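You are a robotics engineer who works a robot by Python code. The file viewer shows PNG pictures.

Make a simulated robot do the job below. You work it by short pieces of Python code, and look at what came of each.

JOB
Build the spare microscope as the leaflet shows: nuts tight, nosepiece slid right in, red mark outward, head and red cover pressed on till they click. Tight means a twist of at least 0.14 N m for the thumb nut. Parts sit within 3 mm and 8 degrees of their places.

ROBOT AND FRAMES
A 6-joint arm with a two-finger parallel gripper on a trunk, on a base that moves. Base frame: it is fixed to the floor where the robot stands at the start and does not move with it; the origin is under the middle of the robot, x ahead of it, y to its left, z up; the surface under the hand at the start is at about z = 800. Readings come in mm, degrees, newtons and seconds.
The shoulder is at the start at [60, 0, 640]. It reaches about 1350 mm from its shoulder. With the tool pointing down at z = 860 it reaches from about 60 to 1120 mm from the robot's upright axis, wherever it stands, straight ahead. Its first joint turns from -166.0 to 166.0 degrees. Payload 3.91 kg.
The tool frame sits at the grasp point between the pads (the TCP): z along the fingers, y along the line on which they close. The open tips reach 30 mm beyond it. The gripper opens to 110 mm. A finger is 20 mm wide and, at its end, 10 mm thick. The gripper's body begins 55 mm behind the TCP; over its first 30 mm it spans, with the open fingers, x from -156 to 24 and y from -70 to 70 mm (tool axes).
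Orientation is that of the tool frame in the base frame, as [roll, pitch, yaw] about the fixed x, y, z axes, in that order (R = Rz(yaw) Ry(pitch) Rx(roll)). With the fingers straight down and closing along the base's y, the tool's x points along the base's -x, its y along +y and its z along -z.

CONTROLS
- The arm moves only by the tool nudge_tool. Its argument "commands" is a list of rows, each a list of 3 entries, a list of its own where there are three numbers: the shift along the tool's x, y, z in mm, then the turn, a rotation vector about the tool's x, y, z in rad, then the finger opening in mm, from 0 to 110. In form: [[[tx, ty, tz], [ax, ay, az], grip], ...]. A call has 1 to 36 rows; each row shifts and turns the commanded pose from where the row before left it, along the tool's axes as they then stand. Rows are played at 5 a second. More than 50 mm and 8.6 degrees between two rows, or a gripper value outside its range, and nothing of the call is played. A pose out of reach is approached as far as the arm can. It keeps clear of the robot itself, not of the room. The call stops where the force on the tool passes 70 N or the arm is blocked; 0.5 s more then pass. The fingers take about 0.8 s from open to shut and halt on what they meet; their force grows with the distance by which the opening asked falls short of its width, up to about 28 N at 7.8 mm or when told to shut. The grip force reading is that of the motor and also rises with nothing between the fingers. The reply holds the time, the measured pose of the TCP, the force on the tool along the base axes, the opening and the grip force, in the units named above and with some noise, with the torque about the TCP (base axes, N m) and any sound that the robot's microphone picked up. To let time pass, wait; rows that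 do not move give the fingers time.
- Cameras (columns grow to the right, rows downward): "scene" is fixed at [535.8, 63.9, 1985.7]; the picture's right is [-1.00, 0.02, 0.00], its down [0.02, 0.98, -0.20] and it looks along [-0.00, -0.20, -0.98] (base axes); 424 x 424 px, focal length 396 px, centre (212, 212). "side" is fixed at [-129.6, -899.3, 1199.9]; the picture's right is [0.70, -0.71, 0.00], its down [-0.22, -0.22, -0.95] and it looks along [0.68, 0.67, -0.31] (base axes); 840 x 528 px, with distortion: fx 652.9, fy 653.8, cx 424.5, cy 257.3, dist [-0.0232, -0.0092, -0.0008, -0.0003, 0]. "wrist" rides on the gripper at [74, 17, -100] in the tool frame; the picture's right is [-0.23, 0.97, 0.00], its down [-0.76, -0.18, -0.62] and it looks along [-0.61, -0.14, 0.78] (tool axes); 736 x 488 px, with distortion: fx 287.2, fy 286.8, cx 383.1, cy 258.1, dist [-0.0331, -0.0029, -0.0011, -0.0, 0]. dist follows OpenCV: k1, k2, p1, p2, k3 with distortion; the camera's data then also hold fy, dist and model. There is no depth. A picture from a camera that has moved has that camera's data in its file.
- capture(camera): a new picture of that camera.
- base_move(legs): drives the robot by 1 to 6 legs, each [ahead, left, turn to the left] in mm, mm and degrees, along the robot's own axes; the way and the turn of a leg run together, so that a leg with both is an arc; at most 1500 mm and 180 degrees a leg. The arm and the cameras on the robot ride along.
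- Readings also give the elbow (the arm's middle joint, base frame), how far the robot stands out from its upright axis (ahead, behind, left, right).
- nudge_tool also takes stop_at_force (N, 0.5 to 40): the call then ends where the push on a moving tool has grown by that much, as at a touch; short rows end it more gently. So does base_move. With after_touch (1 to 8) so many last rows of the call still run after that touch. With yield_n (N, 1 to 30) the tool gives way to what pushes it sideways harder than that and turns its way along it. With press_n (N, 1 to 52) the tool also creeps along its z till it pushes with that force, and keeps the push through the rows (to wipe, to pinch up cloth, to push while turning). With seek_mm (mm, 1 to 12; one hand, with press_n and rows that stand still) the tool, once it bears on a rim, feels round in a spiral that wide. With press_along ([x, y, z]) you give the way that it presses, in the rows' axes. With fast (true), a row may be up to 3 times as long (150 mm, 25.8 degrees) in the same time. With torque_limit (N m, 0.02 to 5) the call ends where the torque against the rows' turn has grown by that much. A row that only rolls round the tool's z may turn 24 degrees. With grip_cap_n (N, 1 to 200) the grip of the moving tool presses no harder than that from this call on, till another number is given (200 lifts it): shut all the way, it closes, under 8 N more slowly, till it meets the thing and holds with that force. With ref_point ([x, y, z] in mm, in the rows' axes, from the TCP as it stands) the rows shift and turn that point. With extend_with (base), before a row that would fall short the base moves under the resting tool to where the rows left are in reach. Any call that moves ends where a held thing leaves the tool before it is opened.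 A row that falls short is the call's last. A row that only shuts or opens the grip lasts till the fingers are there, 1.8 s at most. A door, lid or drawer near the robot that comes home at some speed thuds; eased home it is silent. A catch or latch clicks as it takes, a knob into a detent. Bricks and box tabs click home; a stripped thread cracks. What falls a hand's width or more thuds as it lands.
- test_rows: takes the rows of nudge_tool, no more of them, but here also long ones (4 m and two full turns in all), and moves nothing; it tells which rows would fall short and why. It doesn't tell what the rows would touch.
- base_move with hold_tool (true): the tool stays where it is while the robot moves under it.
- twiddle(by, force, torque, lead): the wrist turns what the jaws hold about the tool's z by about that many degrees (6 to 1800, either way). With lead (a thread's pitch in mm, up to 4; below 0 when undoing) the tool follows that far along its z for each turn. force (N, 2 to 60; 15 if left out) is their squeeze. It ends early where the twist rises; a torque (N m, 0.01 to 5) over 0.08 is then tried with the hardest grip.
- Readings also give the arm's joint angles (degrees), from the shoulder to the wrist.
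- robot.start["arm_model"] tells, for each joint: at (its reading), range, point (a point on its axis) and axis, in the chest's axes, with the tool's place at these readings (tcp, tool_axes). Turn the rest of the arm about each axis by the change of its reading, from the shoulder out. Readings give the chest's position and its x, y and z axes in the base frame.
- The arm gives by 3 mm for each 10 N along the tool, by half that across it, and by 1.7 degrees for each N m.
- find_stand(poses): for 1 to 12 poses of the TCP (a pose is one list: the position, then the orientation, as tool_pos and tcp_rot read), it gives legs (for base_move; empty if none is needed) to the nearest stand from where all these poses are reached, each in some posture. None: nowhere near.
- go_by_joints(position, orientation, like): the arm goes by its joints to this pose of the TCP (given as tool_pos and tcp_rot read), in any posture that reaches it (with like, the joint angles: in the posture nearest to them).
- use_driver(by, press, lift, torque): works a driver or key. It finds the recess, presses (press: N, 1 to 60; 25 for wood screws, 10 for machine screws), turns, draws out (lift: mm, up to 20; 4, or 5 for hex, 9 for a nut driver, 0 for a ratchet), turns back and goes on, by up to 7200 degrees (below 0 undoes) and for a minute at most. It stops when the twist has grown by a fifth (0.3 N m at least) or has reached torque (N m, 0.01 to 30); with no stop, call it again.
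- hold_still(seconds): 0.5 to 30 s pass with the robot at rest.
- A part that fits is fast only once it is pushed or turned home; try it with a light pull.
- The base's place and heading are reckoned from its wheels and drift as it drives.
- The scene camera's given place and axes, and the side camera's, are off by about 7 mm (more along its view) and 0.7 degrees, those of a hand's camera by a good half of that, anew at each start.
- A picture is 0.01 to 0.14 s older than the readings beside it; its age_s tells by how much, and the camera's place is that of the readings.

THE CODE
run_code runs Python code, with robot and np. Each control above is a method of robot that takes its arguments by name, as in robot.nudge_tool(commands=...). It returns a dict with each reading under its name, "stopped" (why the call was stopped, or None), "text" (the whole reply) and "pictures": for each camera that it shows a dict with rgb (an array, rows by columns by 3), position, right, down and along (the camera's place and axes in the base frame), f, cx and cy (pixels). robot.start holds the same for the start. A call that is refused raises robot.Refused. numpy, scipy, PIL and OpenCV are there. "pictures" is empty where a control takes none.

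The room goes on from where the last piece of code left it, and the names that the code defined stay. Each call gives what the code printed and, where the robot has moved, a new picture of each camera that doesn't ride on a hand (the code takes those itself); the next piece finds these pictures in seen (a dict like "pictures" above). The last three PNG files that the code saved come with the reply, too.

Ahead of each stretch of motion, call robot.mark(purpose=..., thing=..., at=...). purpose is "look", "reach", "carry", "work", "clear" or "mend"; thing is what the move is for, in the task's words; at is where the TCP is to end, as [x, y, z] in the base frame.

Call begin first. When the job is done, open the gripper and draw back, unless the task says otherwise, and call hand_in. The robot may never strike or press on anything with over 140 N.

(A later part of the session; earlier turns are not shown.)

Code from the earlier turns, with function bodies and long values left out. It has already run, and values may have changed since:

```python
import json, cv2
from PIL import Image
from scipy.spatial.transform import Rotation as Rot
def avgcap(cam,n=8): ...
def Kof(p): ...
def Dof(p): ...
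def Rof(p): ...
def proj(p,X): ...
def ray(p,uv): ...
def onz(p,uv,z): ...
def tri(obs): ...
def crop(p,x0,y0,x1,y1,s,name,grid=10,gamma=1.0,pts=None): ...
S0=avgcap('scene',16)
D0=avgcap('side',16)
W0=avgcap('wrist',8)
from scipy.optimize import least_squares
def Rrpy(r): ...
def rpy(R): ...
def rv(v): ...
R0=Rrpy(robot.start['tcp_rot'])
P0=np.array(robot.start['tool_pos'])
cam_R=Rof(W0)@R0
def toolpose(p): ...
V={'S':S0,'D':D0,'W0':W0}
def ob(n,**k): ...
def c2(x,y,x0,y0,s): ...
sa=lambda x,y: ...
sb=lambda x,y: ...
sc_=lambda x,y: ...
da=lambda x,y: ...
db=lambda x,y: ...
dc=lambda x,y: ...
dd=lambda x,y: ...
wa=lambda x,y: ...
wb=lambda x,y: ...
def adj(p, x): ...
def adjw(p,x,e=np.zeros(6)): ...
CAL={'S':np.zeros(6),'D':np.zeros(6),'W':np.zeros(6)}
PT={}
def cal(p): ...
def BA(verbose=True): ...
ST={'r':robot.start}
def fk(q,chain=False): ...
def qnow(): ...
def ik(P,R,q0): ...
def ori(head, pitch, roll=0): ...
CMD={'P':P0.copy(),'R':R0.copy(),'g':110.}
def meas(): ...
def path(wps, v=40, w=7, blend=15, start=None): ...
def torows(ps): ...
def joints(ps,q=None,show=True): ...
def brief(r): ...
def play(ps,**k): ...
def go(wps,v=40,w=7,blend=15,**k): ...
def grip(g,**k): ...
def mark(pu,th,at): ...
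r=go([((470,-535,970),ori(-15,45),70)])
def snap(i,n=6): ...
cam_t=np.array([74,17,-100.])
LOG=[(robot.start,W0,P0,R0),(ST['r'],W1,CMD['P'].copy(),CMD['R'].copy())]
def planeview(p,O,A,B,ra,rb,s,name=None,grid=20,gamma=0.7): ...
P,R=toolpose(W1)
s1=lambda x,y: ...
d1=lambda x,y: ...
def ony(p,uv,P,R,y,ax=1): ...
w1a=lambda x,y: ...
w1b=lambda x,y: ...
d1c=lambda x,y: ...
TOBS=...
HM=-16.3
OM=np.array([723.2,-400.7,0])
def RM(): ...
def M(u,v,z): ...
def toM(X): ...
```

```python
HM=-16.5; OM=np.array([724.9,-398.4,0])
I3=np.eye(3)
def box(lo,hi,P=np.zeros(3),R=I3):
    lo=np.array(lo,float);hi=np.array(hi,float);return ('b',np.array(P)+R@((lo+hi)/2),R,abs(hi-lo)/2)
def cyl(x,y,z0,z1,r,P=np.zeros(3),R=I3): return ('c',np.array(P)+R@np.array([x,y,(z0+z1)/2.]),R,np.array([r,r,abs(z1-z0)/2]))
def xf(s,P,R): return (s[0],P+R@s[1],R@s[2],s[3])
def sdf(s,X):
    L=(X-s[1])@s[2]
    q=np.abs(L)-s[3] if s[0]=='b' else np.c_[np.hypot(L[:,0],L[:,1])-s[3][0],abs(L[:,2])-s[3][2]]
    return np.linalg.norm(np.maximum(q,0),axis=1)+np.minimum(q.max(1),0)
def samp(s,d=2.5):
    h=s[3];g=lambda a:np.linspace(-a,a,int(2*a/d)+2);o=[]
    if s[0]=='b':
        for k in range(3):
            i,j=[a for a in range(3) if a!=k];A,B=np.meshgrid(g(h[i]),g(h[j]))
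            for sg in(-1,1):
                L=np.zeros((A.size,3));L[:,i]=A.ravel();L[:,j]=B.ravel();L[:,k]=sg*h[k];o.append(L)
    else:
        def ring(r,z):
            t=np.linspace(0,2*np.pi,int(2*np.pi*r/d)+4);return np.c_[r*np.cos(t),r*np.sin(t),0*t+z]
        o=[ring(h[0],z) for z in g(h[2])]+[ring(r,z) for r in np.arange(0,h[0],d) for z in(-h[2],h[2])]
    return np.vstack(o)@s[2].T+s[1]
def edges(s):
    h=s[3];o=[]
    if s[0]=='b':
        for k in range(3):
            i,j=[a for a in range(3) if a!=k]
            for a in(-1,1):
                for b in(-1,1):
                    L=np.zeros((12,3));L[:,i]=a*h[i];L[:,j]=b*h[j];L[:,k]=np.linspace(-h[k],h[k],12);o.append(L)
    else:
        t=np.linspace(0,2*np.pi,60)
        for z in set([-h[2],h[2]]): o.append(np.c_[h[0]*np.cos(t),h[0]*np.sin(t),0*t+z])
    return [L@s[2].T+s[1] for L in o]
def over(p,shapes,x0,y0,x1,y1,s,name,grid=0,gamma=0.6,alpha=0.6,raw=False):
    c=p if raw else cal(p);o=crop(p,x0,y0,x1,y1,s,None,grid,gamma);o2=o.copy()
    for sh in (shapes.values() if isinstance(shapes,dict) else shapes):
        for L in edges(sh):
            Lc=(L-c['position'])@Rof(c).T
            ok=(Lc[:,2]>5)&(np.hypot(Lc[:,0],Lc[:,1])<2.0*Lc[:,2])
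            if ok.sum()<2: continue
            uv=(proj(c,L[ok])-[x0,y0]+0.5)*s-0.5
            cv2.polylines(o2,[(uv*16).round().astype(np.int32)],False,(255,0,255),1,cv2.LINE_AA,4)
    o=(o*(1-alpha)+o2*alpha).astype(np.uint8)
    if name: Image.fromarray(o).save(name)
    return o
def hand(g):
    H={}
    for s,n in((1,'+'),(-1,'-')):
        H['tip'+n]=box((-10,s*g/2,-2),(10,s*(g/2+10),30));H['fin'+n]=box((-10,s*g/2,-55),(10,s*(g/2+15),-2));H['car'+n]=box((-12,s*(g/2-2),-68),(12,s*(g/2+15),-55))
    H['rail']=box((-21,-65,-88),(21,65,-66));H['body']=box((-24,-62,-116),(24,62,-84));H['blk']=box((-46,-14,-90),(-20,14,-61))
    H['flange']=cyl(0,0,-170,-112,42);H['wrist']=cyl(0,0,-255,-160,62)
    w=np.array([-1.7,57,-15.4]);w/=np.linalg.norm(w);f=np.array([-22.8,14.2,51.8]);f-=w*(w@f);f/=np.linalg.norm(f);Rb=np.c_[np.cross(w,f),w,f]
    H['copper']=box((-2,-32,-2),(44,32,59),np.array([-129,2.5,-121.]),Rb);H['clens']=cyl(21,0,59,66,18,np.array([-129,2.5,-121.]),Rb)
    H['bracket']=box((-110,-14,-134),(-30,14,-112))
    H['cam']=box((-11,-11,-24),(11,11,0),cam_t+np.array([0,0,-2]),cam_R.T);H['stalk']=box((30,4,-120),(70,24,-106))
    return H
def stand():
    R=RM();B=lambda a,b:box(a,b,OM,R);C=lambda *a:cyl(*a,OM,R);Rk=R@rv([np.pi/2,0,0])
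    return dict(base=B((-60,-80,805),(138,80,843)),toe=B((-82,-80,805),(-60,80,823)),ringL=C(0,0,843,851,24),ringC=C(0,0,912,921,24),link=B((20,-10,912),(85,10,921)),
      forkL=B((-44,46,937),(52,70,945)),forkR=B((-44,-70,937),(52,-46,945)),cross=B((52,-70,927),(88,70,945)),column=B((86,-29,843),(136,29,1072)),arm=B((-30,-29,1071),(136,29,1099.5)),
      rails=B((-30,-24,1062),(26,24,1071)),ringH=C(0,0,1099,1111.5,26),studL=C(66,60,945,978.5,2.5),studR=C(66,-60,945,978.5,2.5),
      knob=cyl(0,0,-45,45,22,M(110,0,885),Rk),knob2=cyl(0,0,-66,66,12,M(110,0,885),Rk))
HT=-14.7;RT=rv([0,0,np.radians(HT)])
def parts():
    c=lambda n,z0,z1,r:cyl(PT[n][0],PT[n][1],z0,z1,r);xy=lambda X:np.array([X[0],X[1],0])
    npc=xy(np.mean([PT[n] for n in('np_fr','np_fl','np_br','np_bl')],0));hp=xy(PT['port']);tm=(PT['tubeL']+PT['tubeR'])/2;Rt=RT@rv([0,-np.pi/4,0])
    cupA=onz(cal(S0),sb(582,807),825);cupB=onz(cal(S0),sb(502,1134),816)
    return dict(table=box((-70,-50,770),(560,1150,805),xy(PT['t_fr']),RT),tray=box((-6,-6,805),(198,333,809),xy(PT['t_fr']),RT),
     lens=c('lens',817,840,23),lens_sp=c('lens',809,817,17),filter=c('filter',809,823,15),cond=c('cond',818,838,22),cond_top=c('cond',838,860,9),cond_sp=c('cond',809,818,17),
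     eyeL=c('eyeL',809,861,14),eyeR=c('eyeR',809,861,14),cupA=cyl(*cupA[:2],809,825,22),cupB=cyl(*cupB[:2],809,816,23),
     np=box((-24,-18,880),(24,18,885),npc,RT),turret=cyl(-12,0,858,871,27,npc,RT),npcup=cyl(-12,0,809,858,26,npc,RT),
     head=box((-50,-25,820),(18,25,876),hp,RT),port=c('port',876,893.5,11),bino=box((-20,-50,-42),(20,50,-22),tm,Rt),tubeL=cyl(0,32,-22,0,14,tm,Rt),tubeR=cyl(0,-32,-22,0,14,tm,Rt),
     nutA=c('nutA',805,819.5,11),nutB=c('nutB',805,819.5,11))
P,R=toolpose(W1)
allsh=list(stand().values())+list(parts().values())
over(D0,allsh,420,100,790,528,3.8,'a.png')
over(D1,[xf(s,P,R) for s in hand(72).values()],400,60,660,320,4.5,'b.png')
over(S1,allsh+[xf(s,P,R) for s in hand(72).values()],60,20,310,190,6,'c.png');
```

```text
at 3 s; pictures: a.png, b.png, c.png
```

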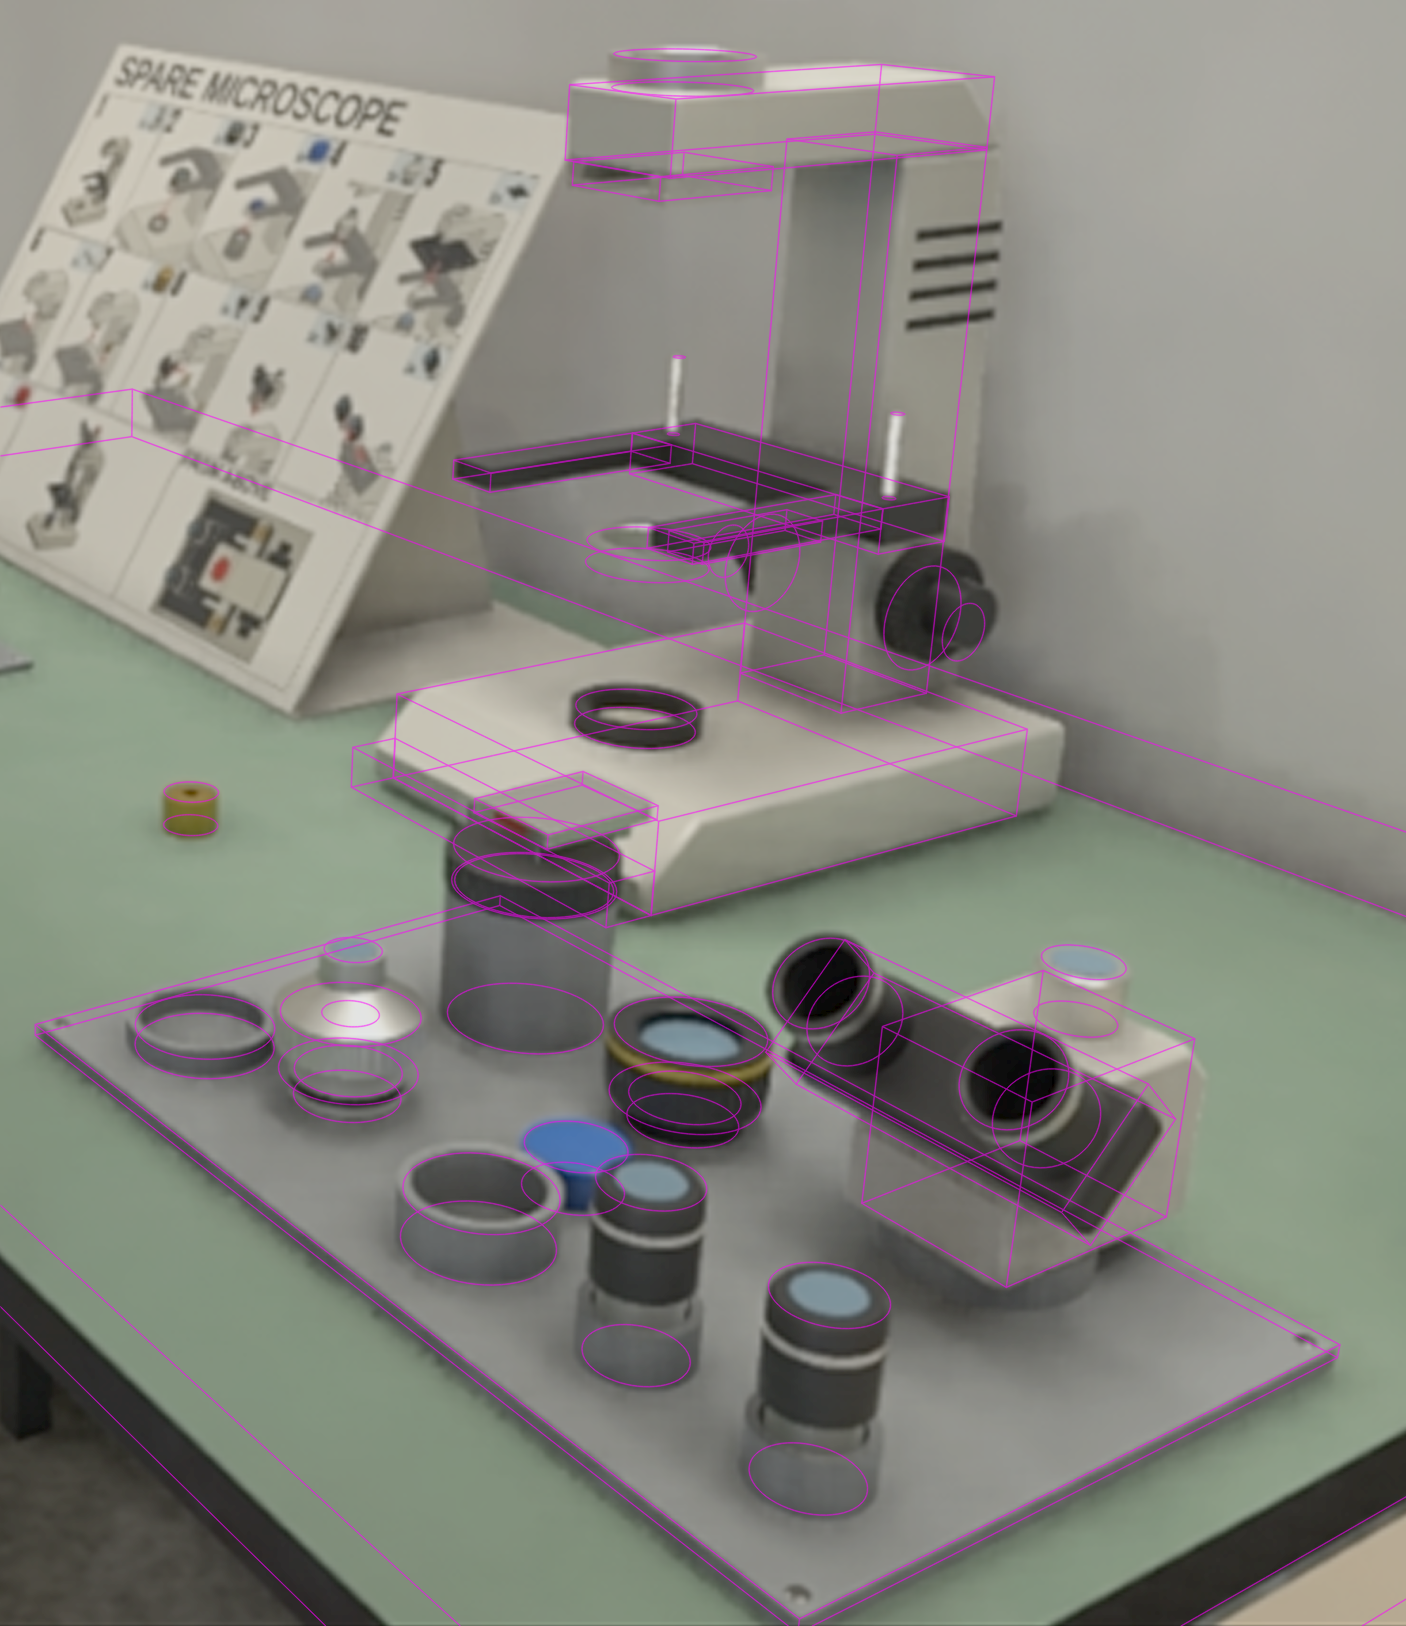

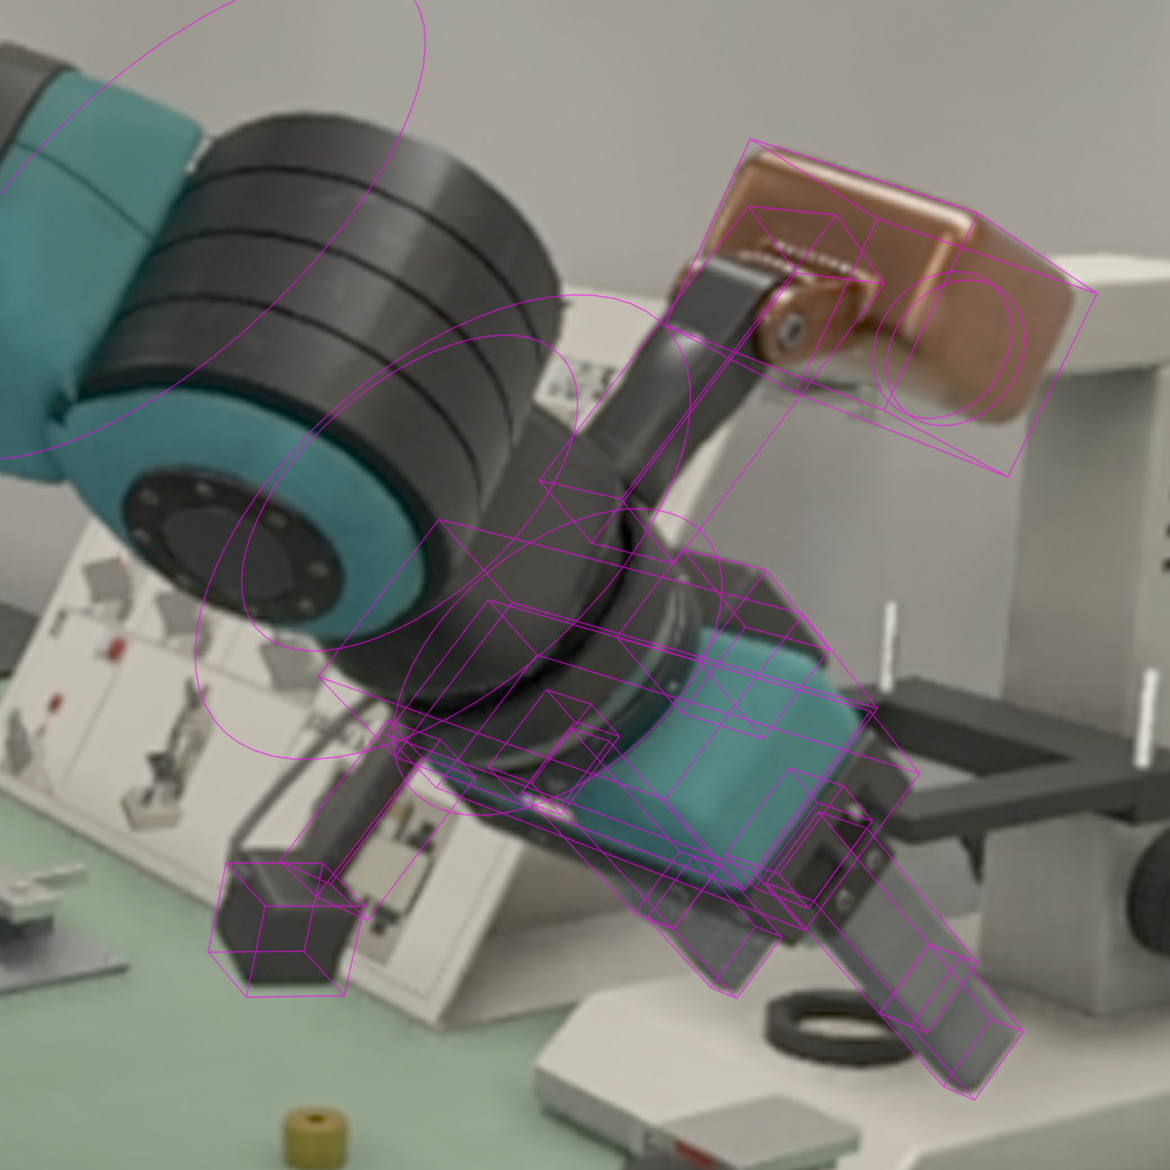

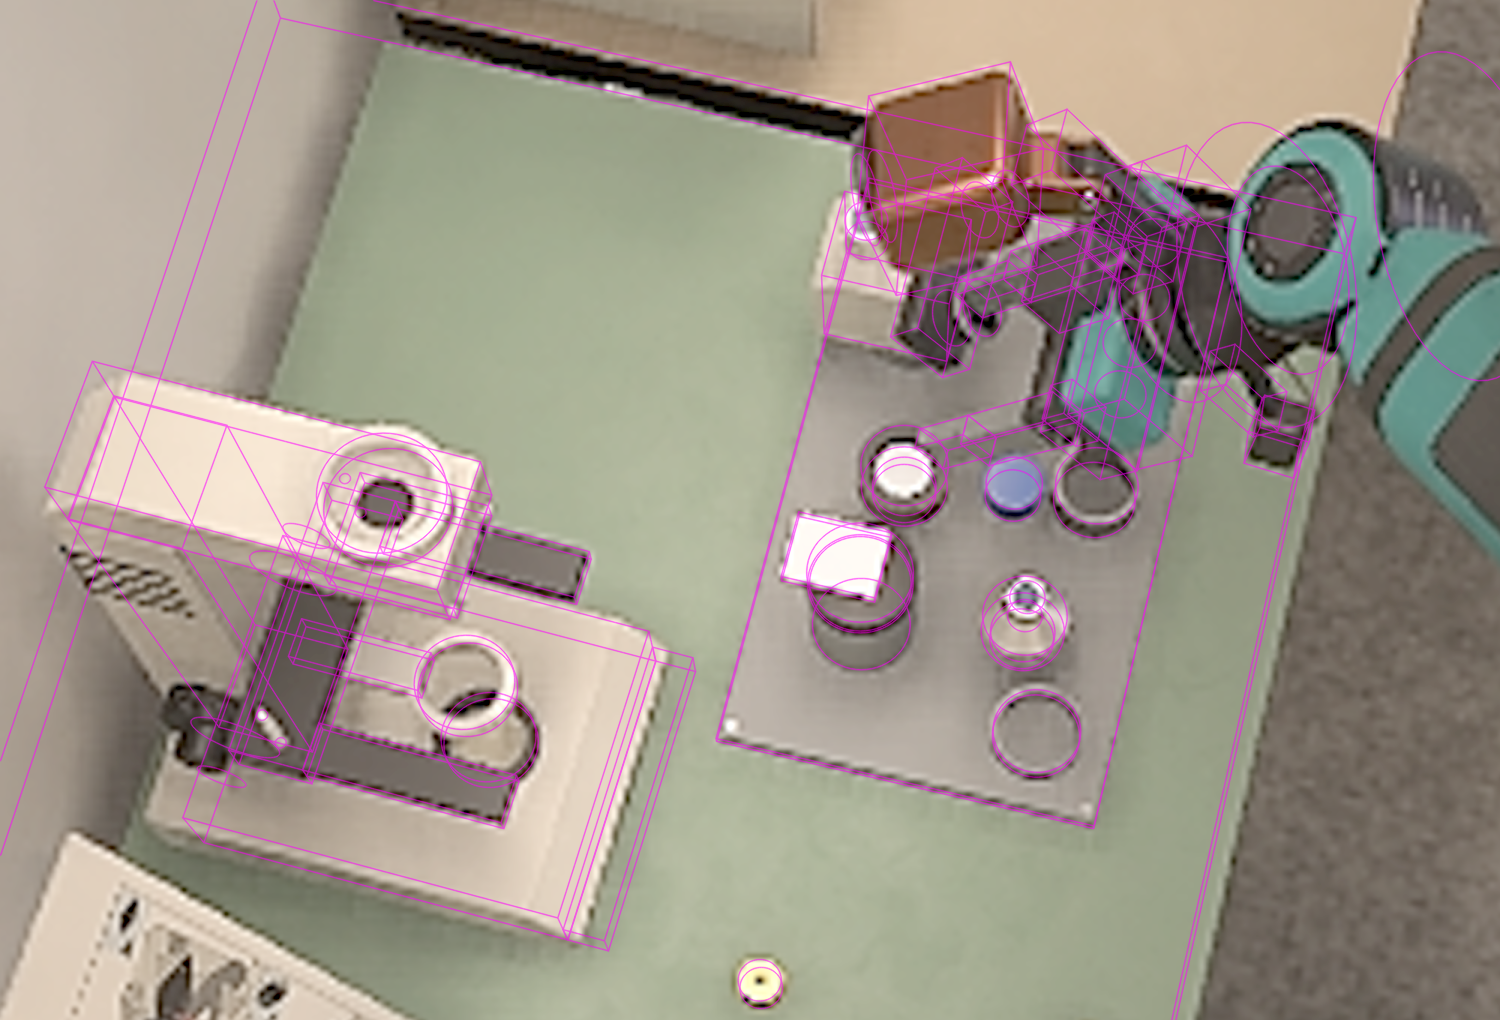

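```python
from scipy.spatial import ConvexHull
import itertools
SG=np.array(list(itertools.product((-1,1),repeat=3)),float)
ii=np.arange(120)+.5;ph=np.arccos(1-2*ii/120);th_=np.pi*(1+5**.5)*ii;SPH=np.c_[np.cos(th_)*np.sin(ph),np.sin(th_)*np.sin(ph),np.cos(ph)]
def hulld(uv,pts):
    E=ConvexHull(uv).equations;return (np.array(pts)@E[:,:2].T+E[:,2]).max(1)
sil=[(D1,W1,[d1c(*a) for a in [(762,210),(785,160),(812,100),(845,78),(900,90),(1000,122),(1110,157),(1180,200),(1235,243),(1253,280),(1235,335),(1195,415),(1150,446),(1100,432),(1000,392)]]),
     (S1,W1,[s1(*a) for a in [(312,266),(380,245),(460,224),(490,245),(500,285),(500,400),(480,424),(420,442),(355,458),(332,432),(314,385)]]),
     (S0,W0,[sb(*a) for a in [(424,5),(400,65),(372,122),(348,139),(300,121),(245,97)]])]
H=hand(72);c0=H['copper']
def f(x):
    Rb=c0[2]@rv(x[3:6]);X=((SG*(x[6:9]-x[9]))[:,None]+SPH*x[9]).reshape(-1,3)@Rb.T+c0[1]+x[:3];r=[]
    for p,w,pts in sil:
        P,R=toolpose(w);r+=list(hulld(proj(cal(p),X@R.T+P),pts))
    return np.r_[r,x[:3]/20,x[3:6]*2,(x[9]-5)/3]
s=least_squares(f,np.r_[np.zeros(6),20,30,29,5]);x=s.x;print(x,s.fun.round(1))
COP=(c0[1]+x[:3],c0[2]@rv(x[3:6]),x[6:9],x[9]);print(COP)
X=((SG*(x[6:9]-x[9]))[:,None]+SPH*x[9]).reshape(-1,3)@COP[1].T+COP[0];print(X.min(0),X.max(0));X=SG*x[6:9]@COP[1].T+COP[0];print(X.min(0),X.max(0))
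silc=[(D1,W1,[d1c(*a) for a in [(107,1105),(147,1193),(268,1193),(298,1078),(150,1013),(215,1013)]]),(S1,W1,[s1(*a) for a in [(757,675),(805,689),(826,640),(768,640)]])]
def f(x):
    X=(SG*x[3:6]+x[:3])@cam_R+cam_t+CAL['W'][:3];r=[]
    for p,w,pts in silc:
        P,R=toolpose(w);r+=list(hulld(proj(cal(p),X@R.T+P),pts))
    return np.r_[r,x[:2]/3,(x[2]+12)/5,(x[3:6]-10)/3]
s=least_squares(f,[0,0,-12,10,10,10]);print(s.x,s.fun.round(1));CUBE=s.x
e=onz(cal(S0),[sb(938,510),sb(750,1355),sc_(778,60),sc_(512,1315)],805);print(e,toM(e))
e2=onz(cal(W0),[(263,11),(400,16),(600,32),(730,46)],805);print(e2,toM(e2))
print(toM(onz(cal(D0),[(220,236),(515,527)],805)))
planeview(cal(S0),M(0,0,805),RM()[:,0],RM()[:,1],(-460,260),(-460,700),1.3,'a.png',40)
planeview(cal(W0),M(0,0,805),RM()[:,0],RM()[:,1],(-440,-100),(-440,140),2.5,'b.png',20)
over(W1,stand(),470,100,700,260,6,'c.png');
```

```text
[-4.43 -0.3  -2.54 -0.05  0.01 -0.02 18.68 32.58 30.83  6.36] [ 0.2  0.1  0.  -0.2  0.1  0.  -0.1  0.5  0.1 -0.4  0.4  0.1 -0.   0.5
 -0.1  0.4 -0.4 -0.7  0.5 -0.3 -0.5 -0.4 -0.  -0.1 -0.5 -0.7 -0.3  0.1
 -0.1  0.3  0.1  0.1 -0.2 -0.  -0.1 -0.1  0.  -0.   0.5]
(array([-125.23,   11.41,  -90.35]), array([[ 0.92,  0.01, -0.38],
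       [ 0.11,  0.96,  0.27],
       [ 0.37, -0.29,  0.88]]), array([18.68, 32.58, 30.83]), np.float64(6.364496178668853))
[-152.35  -27.97 -130.53] [-98.05  50.85 -50.17]
[-154.44  -30.2  -134.01] [-96.03  53.02 -46.69]
[  0.75   4.52 -11.65  11.57  11.62  10.34] [ 0.2 -0.  -0.3  0.5  0.2  0.2  0.3 -0.6 -0.4 -0.6  0.2  1.5  0.1  0.5
  0.5  0.1]
[[ 253.44 -686.91  805.  ]
 [ 349.06 -322.11  805.  ]
 [ 363.37 -287.74  805.  ]
 [ 515.29  317.56  805.  ]] [[-370.11 -410.53  805.  ]
 [-382.04  -33.6   805.  ]
 [-378.07    3.43  805.  ]
 [-404.32  626.94  805.  ]]
[[ 252.58 -690.03  805.  ]
 [ 299.91 -516.1   805.  ]
 [ 373.32 -247.94  805.  ]
 [ 423.37  -43.3   805.  ]] [[-370.04 -413.76  805.  ]
 [-374.06 -233.55  805.  ]
 [-379.83   44.41  805.  ]
 [-389.97  254.84  805.  ]]
[[-403.34  743.99  805.  ]
 [-381.31 -339.88  805.  ]]
at 3 s; pictures: a.png, b.png, c.png
```

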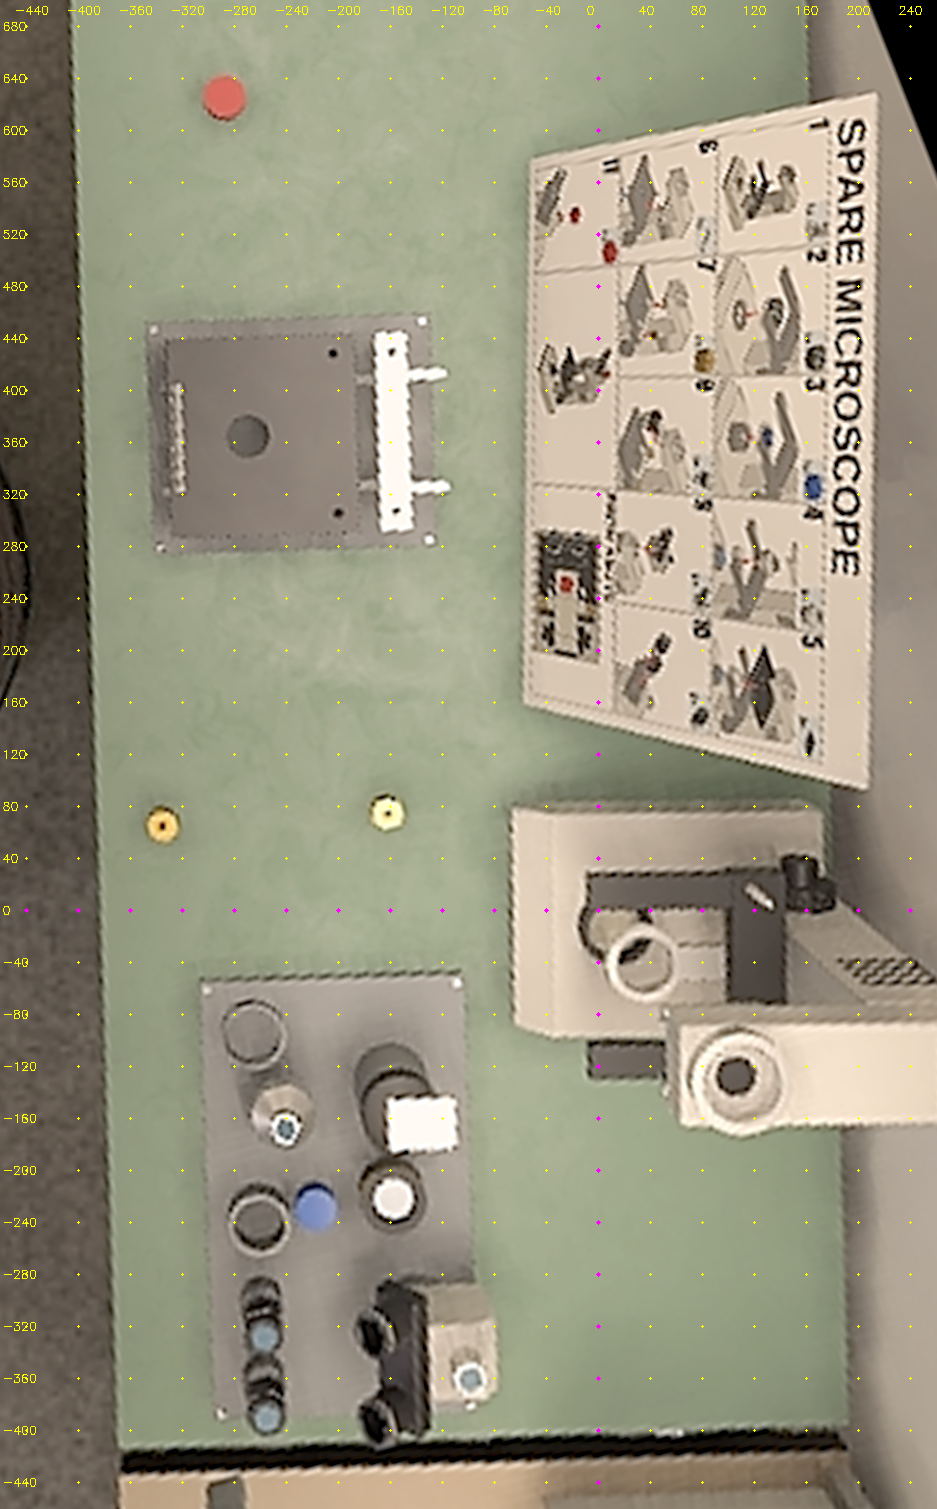

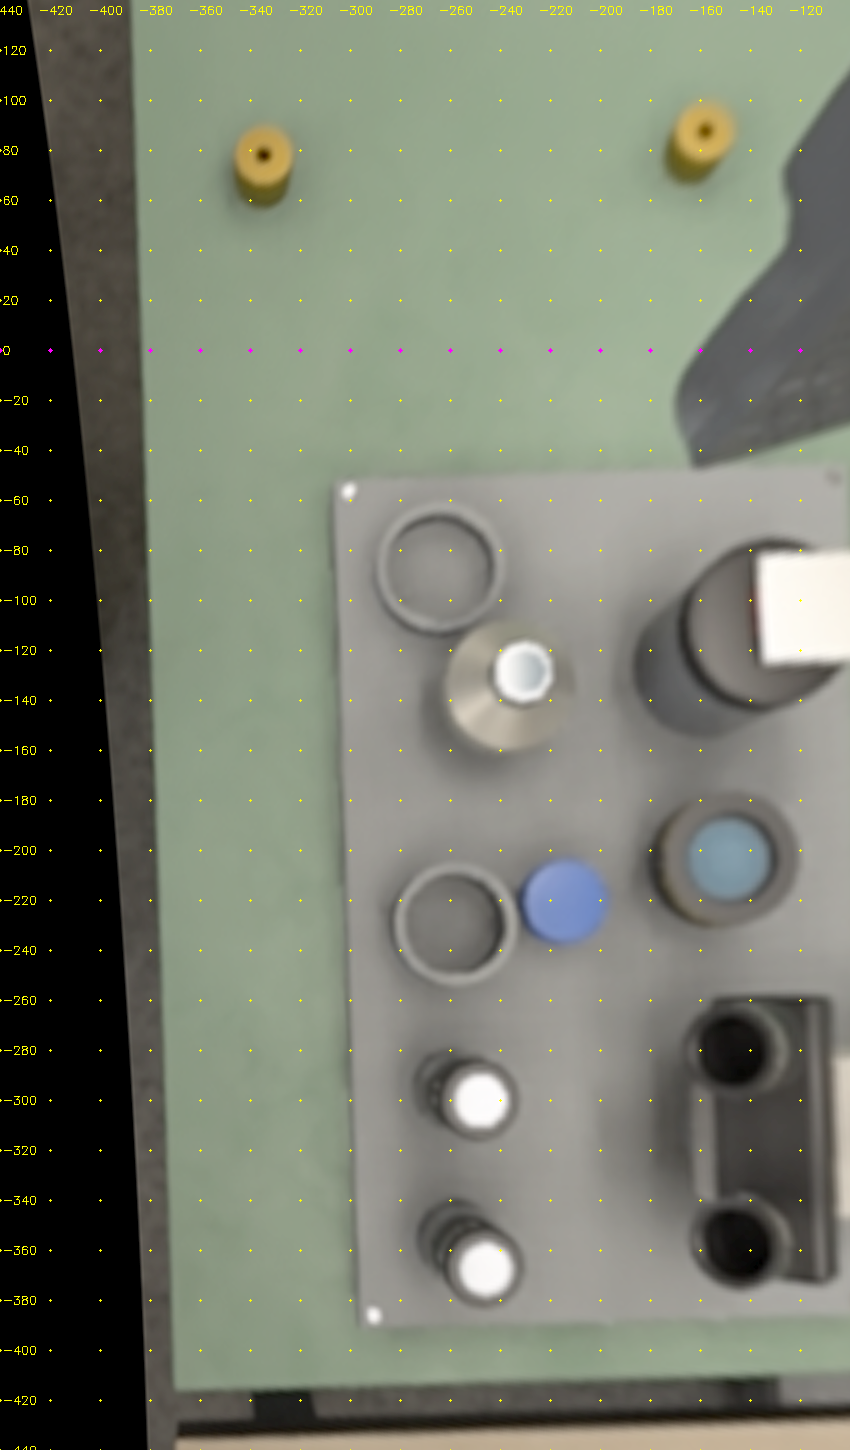

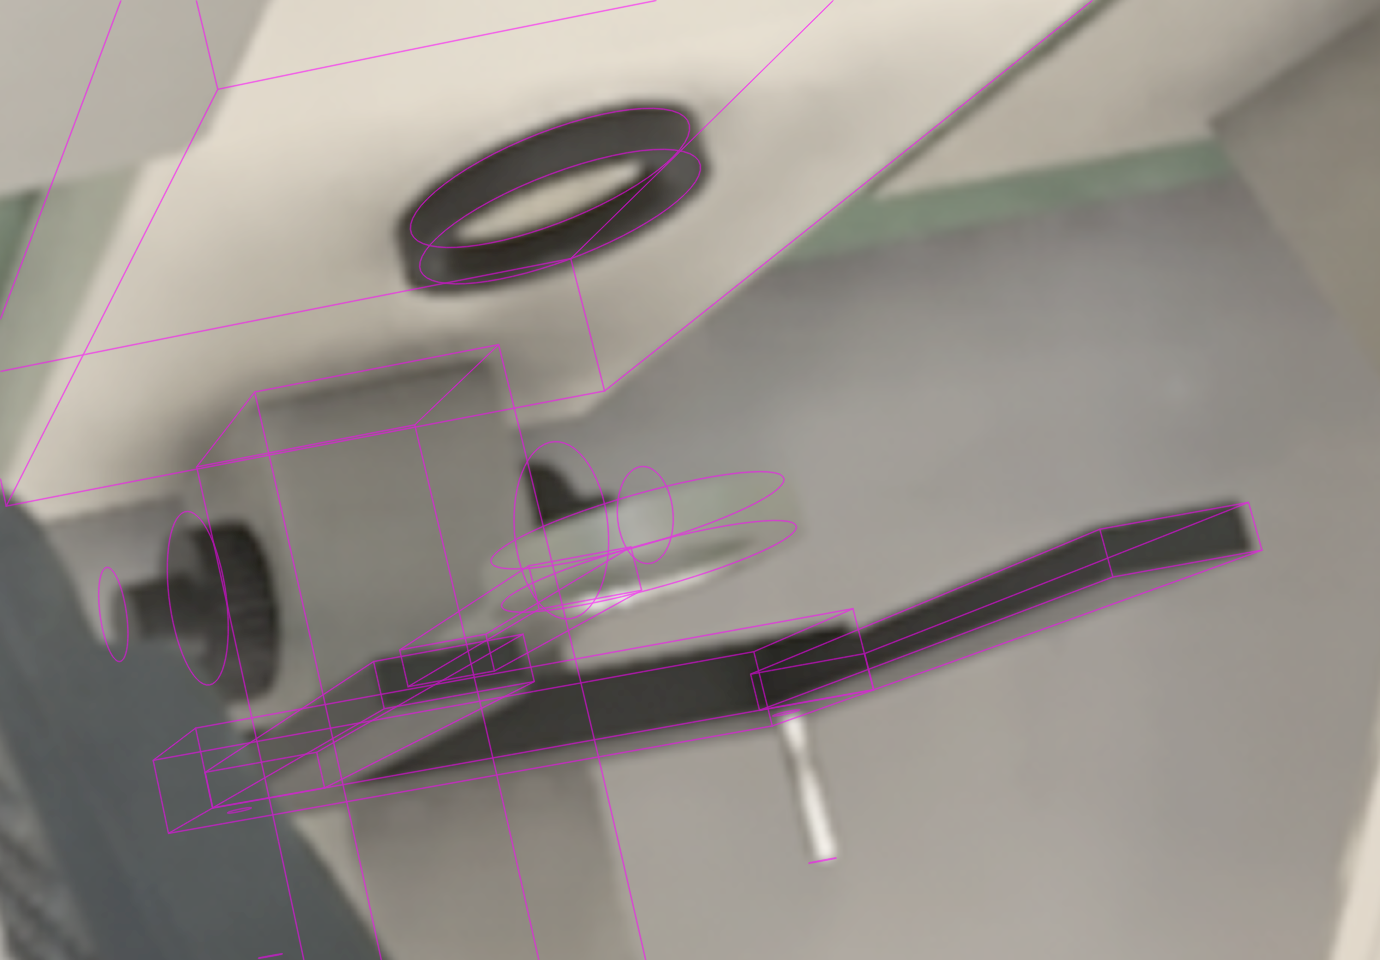

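```python
_hand0=hand
def hand(g):
    H=_hand0(g)
    H['copper']=('b',COP[0],COP[1],COP[2]);H['clens']=cyl(0,0,30,34,15,COP[0],COP[1])
    H['cam']=box(CUBE[:3]*[1,.5,1]-11.5,CUBE[:3]*[1,.5,1]+11.5,cam_t+np.array([2.5,-.7,-1.5]),cam_R.T)
    H['wrist']=cyl(0,0,-250,-160,60)
    return H
_stand0=stand
def stand():
    S=_stand0();R=RM();B=lambda a,b:box(a,b,OM,R);C=lambda *a:cyl(*a,OM,R)
    S.update(base=B((-46,-85,805),(160,85,843)),toe=B((-70,-85,805),(-46,85,832)),ringL=C(0,0,843,851,25.5),ringC=C(0,0,911.5,921,25.5),ringH=C(0,0,1099,1111.5,27.5),column=B((88,-29,843),(136,29,1072)),
       wall=B((195,-600,700),(300,900,1500)),leaflet=box((-2,0,0),(3,423,303),M(-57,158,805),RT@rv([0,np.radians(29.3),0])))
    return S
HT=-15.0;RT=rv([0,0,np.radians(HT)])
_parts0=parts
GONE=set()
def parts():
    Q=_parts0();Q['table']=box((0,-900,775),(570,760,805),M(-381.5,0,0),RT)
    npc=np.mean([PT[n] for n in('np_fr','np_fl','np_br','np_bl')],0)*[1,1,0]
    Q['turret']=cyl(-12,0,858,871,28,npc,RT);Q['npcup']=cyl(-12,0,809,858,28,npc,RT)
    return {k:v for k,v in Q.items() if k not in GONE}
EXTRA={}
def world(): return {**stand(),**parts(),**EXTRA}
_hs={}
def clear(P,R,g,W=None,ign=(),n=3,held=None,lim=25):
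    W=W or world();g=round(g)
    if g not in _hs: _hs[g]={k:(s,samp(s)) for k,s in hand(g).items()}
    items=dict(_hs[g])
    if held: items.update({k:(s,samp(s)) for k,s in held.items()})
    out=[]
    for k,(s,X) in items.items():
        c=(P+R@s[1])[None];rad=np.linalg.norm(s[3]);Xw=None
        for m,o in W.items():
            if m in ign or (k,m) in ign or sdf(o,c)[0]>rad+lim: continue
            if Xw is None: Xw=X@R.T+P
            d=sdf(o,Xw).min()
            if d<lim: out.append((round(float(d),1),k,m))
    return sorted(out)[:n]
def pathclear(ps,ign=(),held=None,n=4,sub=2,start=None):
    W=world();best={};prev=start or (CMD['P'],CMD['R'],CMD['g'])
    for i,(p,r,g) in enumerate(ps):
        for a in np.arange(1,sub+1)/sub:
            pp=prev[0]+(p-prev[0])*a;rr=prev[1]@rv(a*Rot.from_matrix(prev[1].T@r).as_rotvec())
            for d,k,m in clear(pp,rr,max(g,HOLD[0]),W,ign,6,held):
                if d<best.get((k,m),(99,))[0]: best[(k,m)]=(d,i)
        prev=(p,r,g)
    return sorted([(v[0],k[0],k[1],v[1]) for k,v in best.items()])[:n]
HOLD=[0]
def tcp(X,R,t): return np.array(X,float)-R@np.array(t,float)
def hd(h): return np.array([np.cos(np.radians(h)),np.sin(np.radians(h)),0])
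W=world()
L=PT['lens']*[1,1,0]
for th in (30,33,36):
    for h in (-5,-10,-15,-20):
        R=ori(h,th);print('pick',th,h,clear(tcp(L+hd(h)*3+[0,0,819],R,(10,0,30)),R,60,W,('lens','lens_sp')))
    for dh in (0,-10,-20,-30):
        h=HM+dh;R=ori(h,th)
        for z in (853,863): print('  place',th,dh,z,clear(tcp(OM+hd(h)*3+[0,0,z],R,(10,0,30)),R,46,W,('ringL','base')))
        print('     q',ik(tcp(OM+hd(h)*3+[0,0,z],R,(10,0,30)),R,qnow())[0].round())
```

```text
pick 30 -5 [(0.7, 'fin-', 'bino'), (2.9, 'body', 'eyeL'), (4.0, 'rail', 'eyeL')]
pick 30 -10 [(3.1, 'body', 'eyeL'), (3.1, 'rail', 'cond_top'), (3.1, 'rail', 'eyeL')]
pick 30 -15 [(-2.5, 'rail', 'cond_top'), (5.3, 'fin-', 'bino'), (7.3, 'rail', 'eyeL')]
pick 30 -20 [(-2.5, 'rail', 'cond_top'), (7.6, 'car+', 'cond_top'), (7.7, 'cam', 'tray')]
  place 30 0 853 [(11.7, 'copper', 'rails'), (20.0, 'copper', 'arm'), (20.1, 'clens', 'rails')]
  place 30 0 863 [(2.0, 'copper', 'rails'), (10.1, 'clens', 'rails'), (10.2, 'copper', 'arm')]
     q [ 36.   5. 116.  87.  17. -97.]
  place 30 -10 853 [(11.8, 'copper', 'rails'), (13.0, 'rail', 'forkL'), (20.0, 'copper', 'arm')]
  place 30 -10 863 [(2.1, 'copper', 'rails'), (9.2, 'rail', 'forkL'), (10.1, 'clens', 'rails')]
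     q [ 32.   4. 117.  96.   5. -99.]
  place 30 -20 853 [(7.6, 'rail', 'forkL'), (12.0, 'copper', 'rails'), (13.5, 'body', 'forkL')]
  place 30 -20 863 [(-0.5, 'rail', 'forkL'), (2.4, 'copper', 'rails'), (10.1, 'car+', 'forkL')]
     q [ 29.   4. 117.  86.  -6. -82.]
  place 30 -30 853 [(3.8, 'blk', 'forkL'), (3.8, 'rail', 'forkL'), (5.7, 'body', 'forkL')]
  place 30 -30 863 [(-2.6, 'rail', 'forkL'), (2.7, 'copper', 'rails'), (3.9, 'blk', 'forkL')]
     q [ 26.   5. 116.  94. -18. -83.]
pick 33 -5 [(0.6, 'fin-', 'bino'), (7.9, 'tip-', 'bino'), (8.3, 'body', 'eyeL')]
pick 33 -10 [(3.1, 'fin-', 'bino'), (3.5, 'rail', 'cond_top'), (8.2, 'rail', 'eyeL')]
pick 33 -15 [(2.1, 'rail', 'cond_top'), (5.1, 'fin-', 'bino'), (9.7, 'fin+', 'npcup')]
pick 33 -20 [(2.1, 'rail', 'cond_top'), (6.8, 'fin-', 'bino'), (7.2, 'fin+', 'npcup')]
  place 33 0 853 [(8.1, 'copper', 'rails'), (16.4, 'copper', 'arm'), (17.6, 'rail', 'forkL')]
  place 33 0 863 [(-0.8, 'copper', 'rails'), (6.7, 'copper', 'arm'), (10.0, 'clens', 'rails')]
     q [ 36.   5. 115.  73.  17. -82.]
  place 33 -10 853 [(7.8, 'rail', 'forkL'), (8.0, 'copper', 'rails'), (16.1, 'copper', 'arm')]
  place 33 -10 863 [(-1.2, 'copper', 'rails'), (5.3, 'rail', 'forkL'), (6.3, 'copper', 'arm')]
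     q [ 32.   4. 115.  54.   6. -57.]
  place 33 -20 853 [(2.3, 'rail', 'forkL'), (8.1, 'copper', 'rails'), (8.9, 'body', 'forkL')]
  place 33 -20 863 [(-3.4, 'rail', 'forkL'), (-1.0, 'copper', 'rails'), (5.3, 'car+', 'forkL')]
     q [  29.    4.  115.  121.   -7. -118.]
  place 33 -30 853 [(-0.9, 'rail', 'forkL'), (1.4, 'body', 'forkL'), (3.8, 'blk', 'forkL')]
  place 33 -30 863 [(-3.7, 'rail', 'forkL'), (-0.6, 'copper', 'rails'), (2.2, 'car+', 'forkL')]
     q [ 26.   5. 114. 107. -18. -96.]
pick 36 -5 [(0.7, 'fin-', 'bino'), (8.0, 'tip-', 'bino'), (8.8, 'tip+', 'npcup')]
pick 36 -10 [(3.1, 'fin-', 'bino'), (6.6, 'rail', 'cond_top'), (9.1, 'tip-', 'bino')]
pick 36 -15 [(5.1, 'fin-', 'bino'), (6.5, 'rail', 'cond_top'), (8.9, 'fin+', 'npcup')]
pick 36 -20 [(6.3, 'fin-', 'bino'), (6.5, 'rail', 'cond_top'), (6.7, 'fin+', 'npcup')]
  place 36 0 853 [(4.1, 'copper', 'rails'), (12.2, 'copper', 'arm'), (12.7, 'rail', 'forkL')]
  place 36 0 863 [(-3.8, 'copper', 'rails'), (2.7, 'copper', 'arm'), (8.5, 'fin+', 'ringC')]
     q [ 35.   5. 113.  59.  18. -69.]
  place 36 -10 853 [(2.7, 'rail', 'forkL'), (3.8, 'copper', 'rails'), (11.6, 'copper', 'arm')]
  place 36 -10 863 [(-4.0, 'copper', 'rails'), (1.2, 'rail', 'forkL'), (2.0, 'copper', 'arm')]
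     q [ 32.   4. 114.  31.   9. -34.]
  place 36 -20 853 [(-1.7, 'rail', 'forkL'), (3.7, 'copper', 'rails'), (4.8, 'body', 'forkL')]
  place 36 -20 863 [(-4.0, 'copper', 'rails'), (-3.5, 'rail', 'forkL'), (0.9, 'car+', 'forkL')]
     q [ 29.   4. 114. -36.  10.  40.]
  place 36 -30 853 [(-3.3, 'rail', 'forkL'), (-0.2, 'body', 'forkL'), (3.8, 'blk', 'forkL')]
  place 36 -30 863 [(-3.9, 'copper', 'rails'), (-3.5, 'rail', 'forkL'), (-1.4, 'car+', 'forkL')]
     q [  26.    5.  113.  120.  -19. -109.]
at 3 s; pictures: none, as the robot has not moved
```

```python
_path0=path
def path(wps,v=40,w=7,blend=15,start=None):
    ps=_path0(wps,v,w,blend,start);g=(start or (0,0,CMD['g']))[2];gs=[p[2] for p in ps];out=[]
    for i,(p,r,gg) in enumerate(ps):   # change the opening only in steps of 4 mm or more
        if abs(gg-gs[-1])<4 and all(abs(a-gs[-1])<4 for a in gs[i:]): g=gs[-1]
        elif abs(gg-g)>=4: g=gg
        out.append((p,r,g))
    return out
for h in (-7,-8,-9,-10):
    R=ori(h,33);print(h,clear(tcp(L+hd(h)*4+[0,0,817],R,(10,0,30)),R,55,W,('lens','lens_sp'),5))
h=-8.5;R=ori(h,33);Pg=tcp(L+hd(h)*4+[0,0,817],R,(10,0,30));Pp=Pg-hd(h)*22+[0,0,32]
ps=path([(Pp,R,55)],v=30);print(pathclear(ps));joints(ps)
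mark('reach','field lens',Pp)
r=play(ps);snap(2);LOG.append((r,W2,CMD['P'].copy(),CMD['R'].copy()));print(toolpose(W2)[0]-CMD['P'],rpy(toolpose(W2)[1]),rpy(R))
P,R=toolpose(W2)
over(W2,parts(),0,0,736,400,2.2,'a.png',20,0.7)
over(D2,[xf(s,P,R) for s in hand(55).values()],430,150,720,460,4,'b.png',alpha=0.4);
```

```text
-7 [(4.1, 'fin-', 'bino'), (6.4, 'body', 'eyeL'), (6.9, 'rail', 'cond_top'), (7.7, 'rail', 'eyeL'), (8.0, 'tip+', 'tray')]
-8 [(4.6, 'fin-', 'bino'), (5.2, 'rail', 'cond_top'), (6.4, 'body', 'eyeL'), (7.4, 'rail', 'eyeL'), (8.0, 'tip+', 'tray')]
-9 [(3.7, 'rail', 'cond_top'), (5.1, 'fin-', 'bino'), (6.5, 'body', 'eyeL'), (7.2, 'rail', 'eyeL'), (8.0, 'tip+', 'tray')]
-10 [(2.1, 'rail', 'cond_top'), (5.6, 'fin-', 'bino'), (6.8, 'body', 'eyeL'), (7.2, 'rail', 'eyeL'), (8.0, 'tip+', 'tray')]
[(9.5, 'fin-', 'tubeL', 5), (9.8, 'tip-', 'bino', 5), (12.4, 'tip-', 'tubeL', 2), (13.4, 'tip+', 'lens', 5)]
n 6 end [  65.    4.  118.   72.   47. -104.] min [  62.   -1.  110.   47.   46. -104.] max [ 65.   4. 118.  72.  47. -73.] step [1. 1. 2. 7. 1. 8.]
t 4.8 pos [470.4, -545.4, 875.2] rot [-179.5, 57.2, 171.9] F [0.4, 0.0, 0.4] M [0.01, 0.03, 0.0] open 54.7 gf 0.0 stop None
    ["joints allow a turn about the tool's z of: [270.0, -60.0]"]
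    err [-3.05 -0.47  1.47] [-0.3  -0.16 -0.02]
[-2.06  1.78  2.5 ] [-179.42   57.15  172.02] [180.   57.  171.5]
at 5 s; pictures: scene, side, a.png, b.png
```

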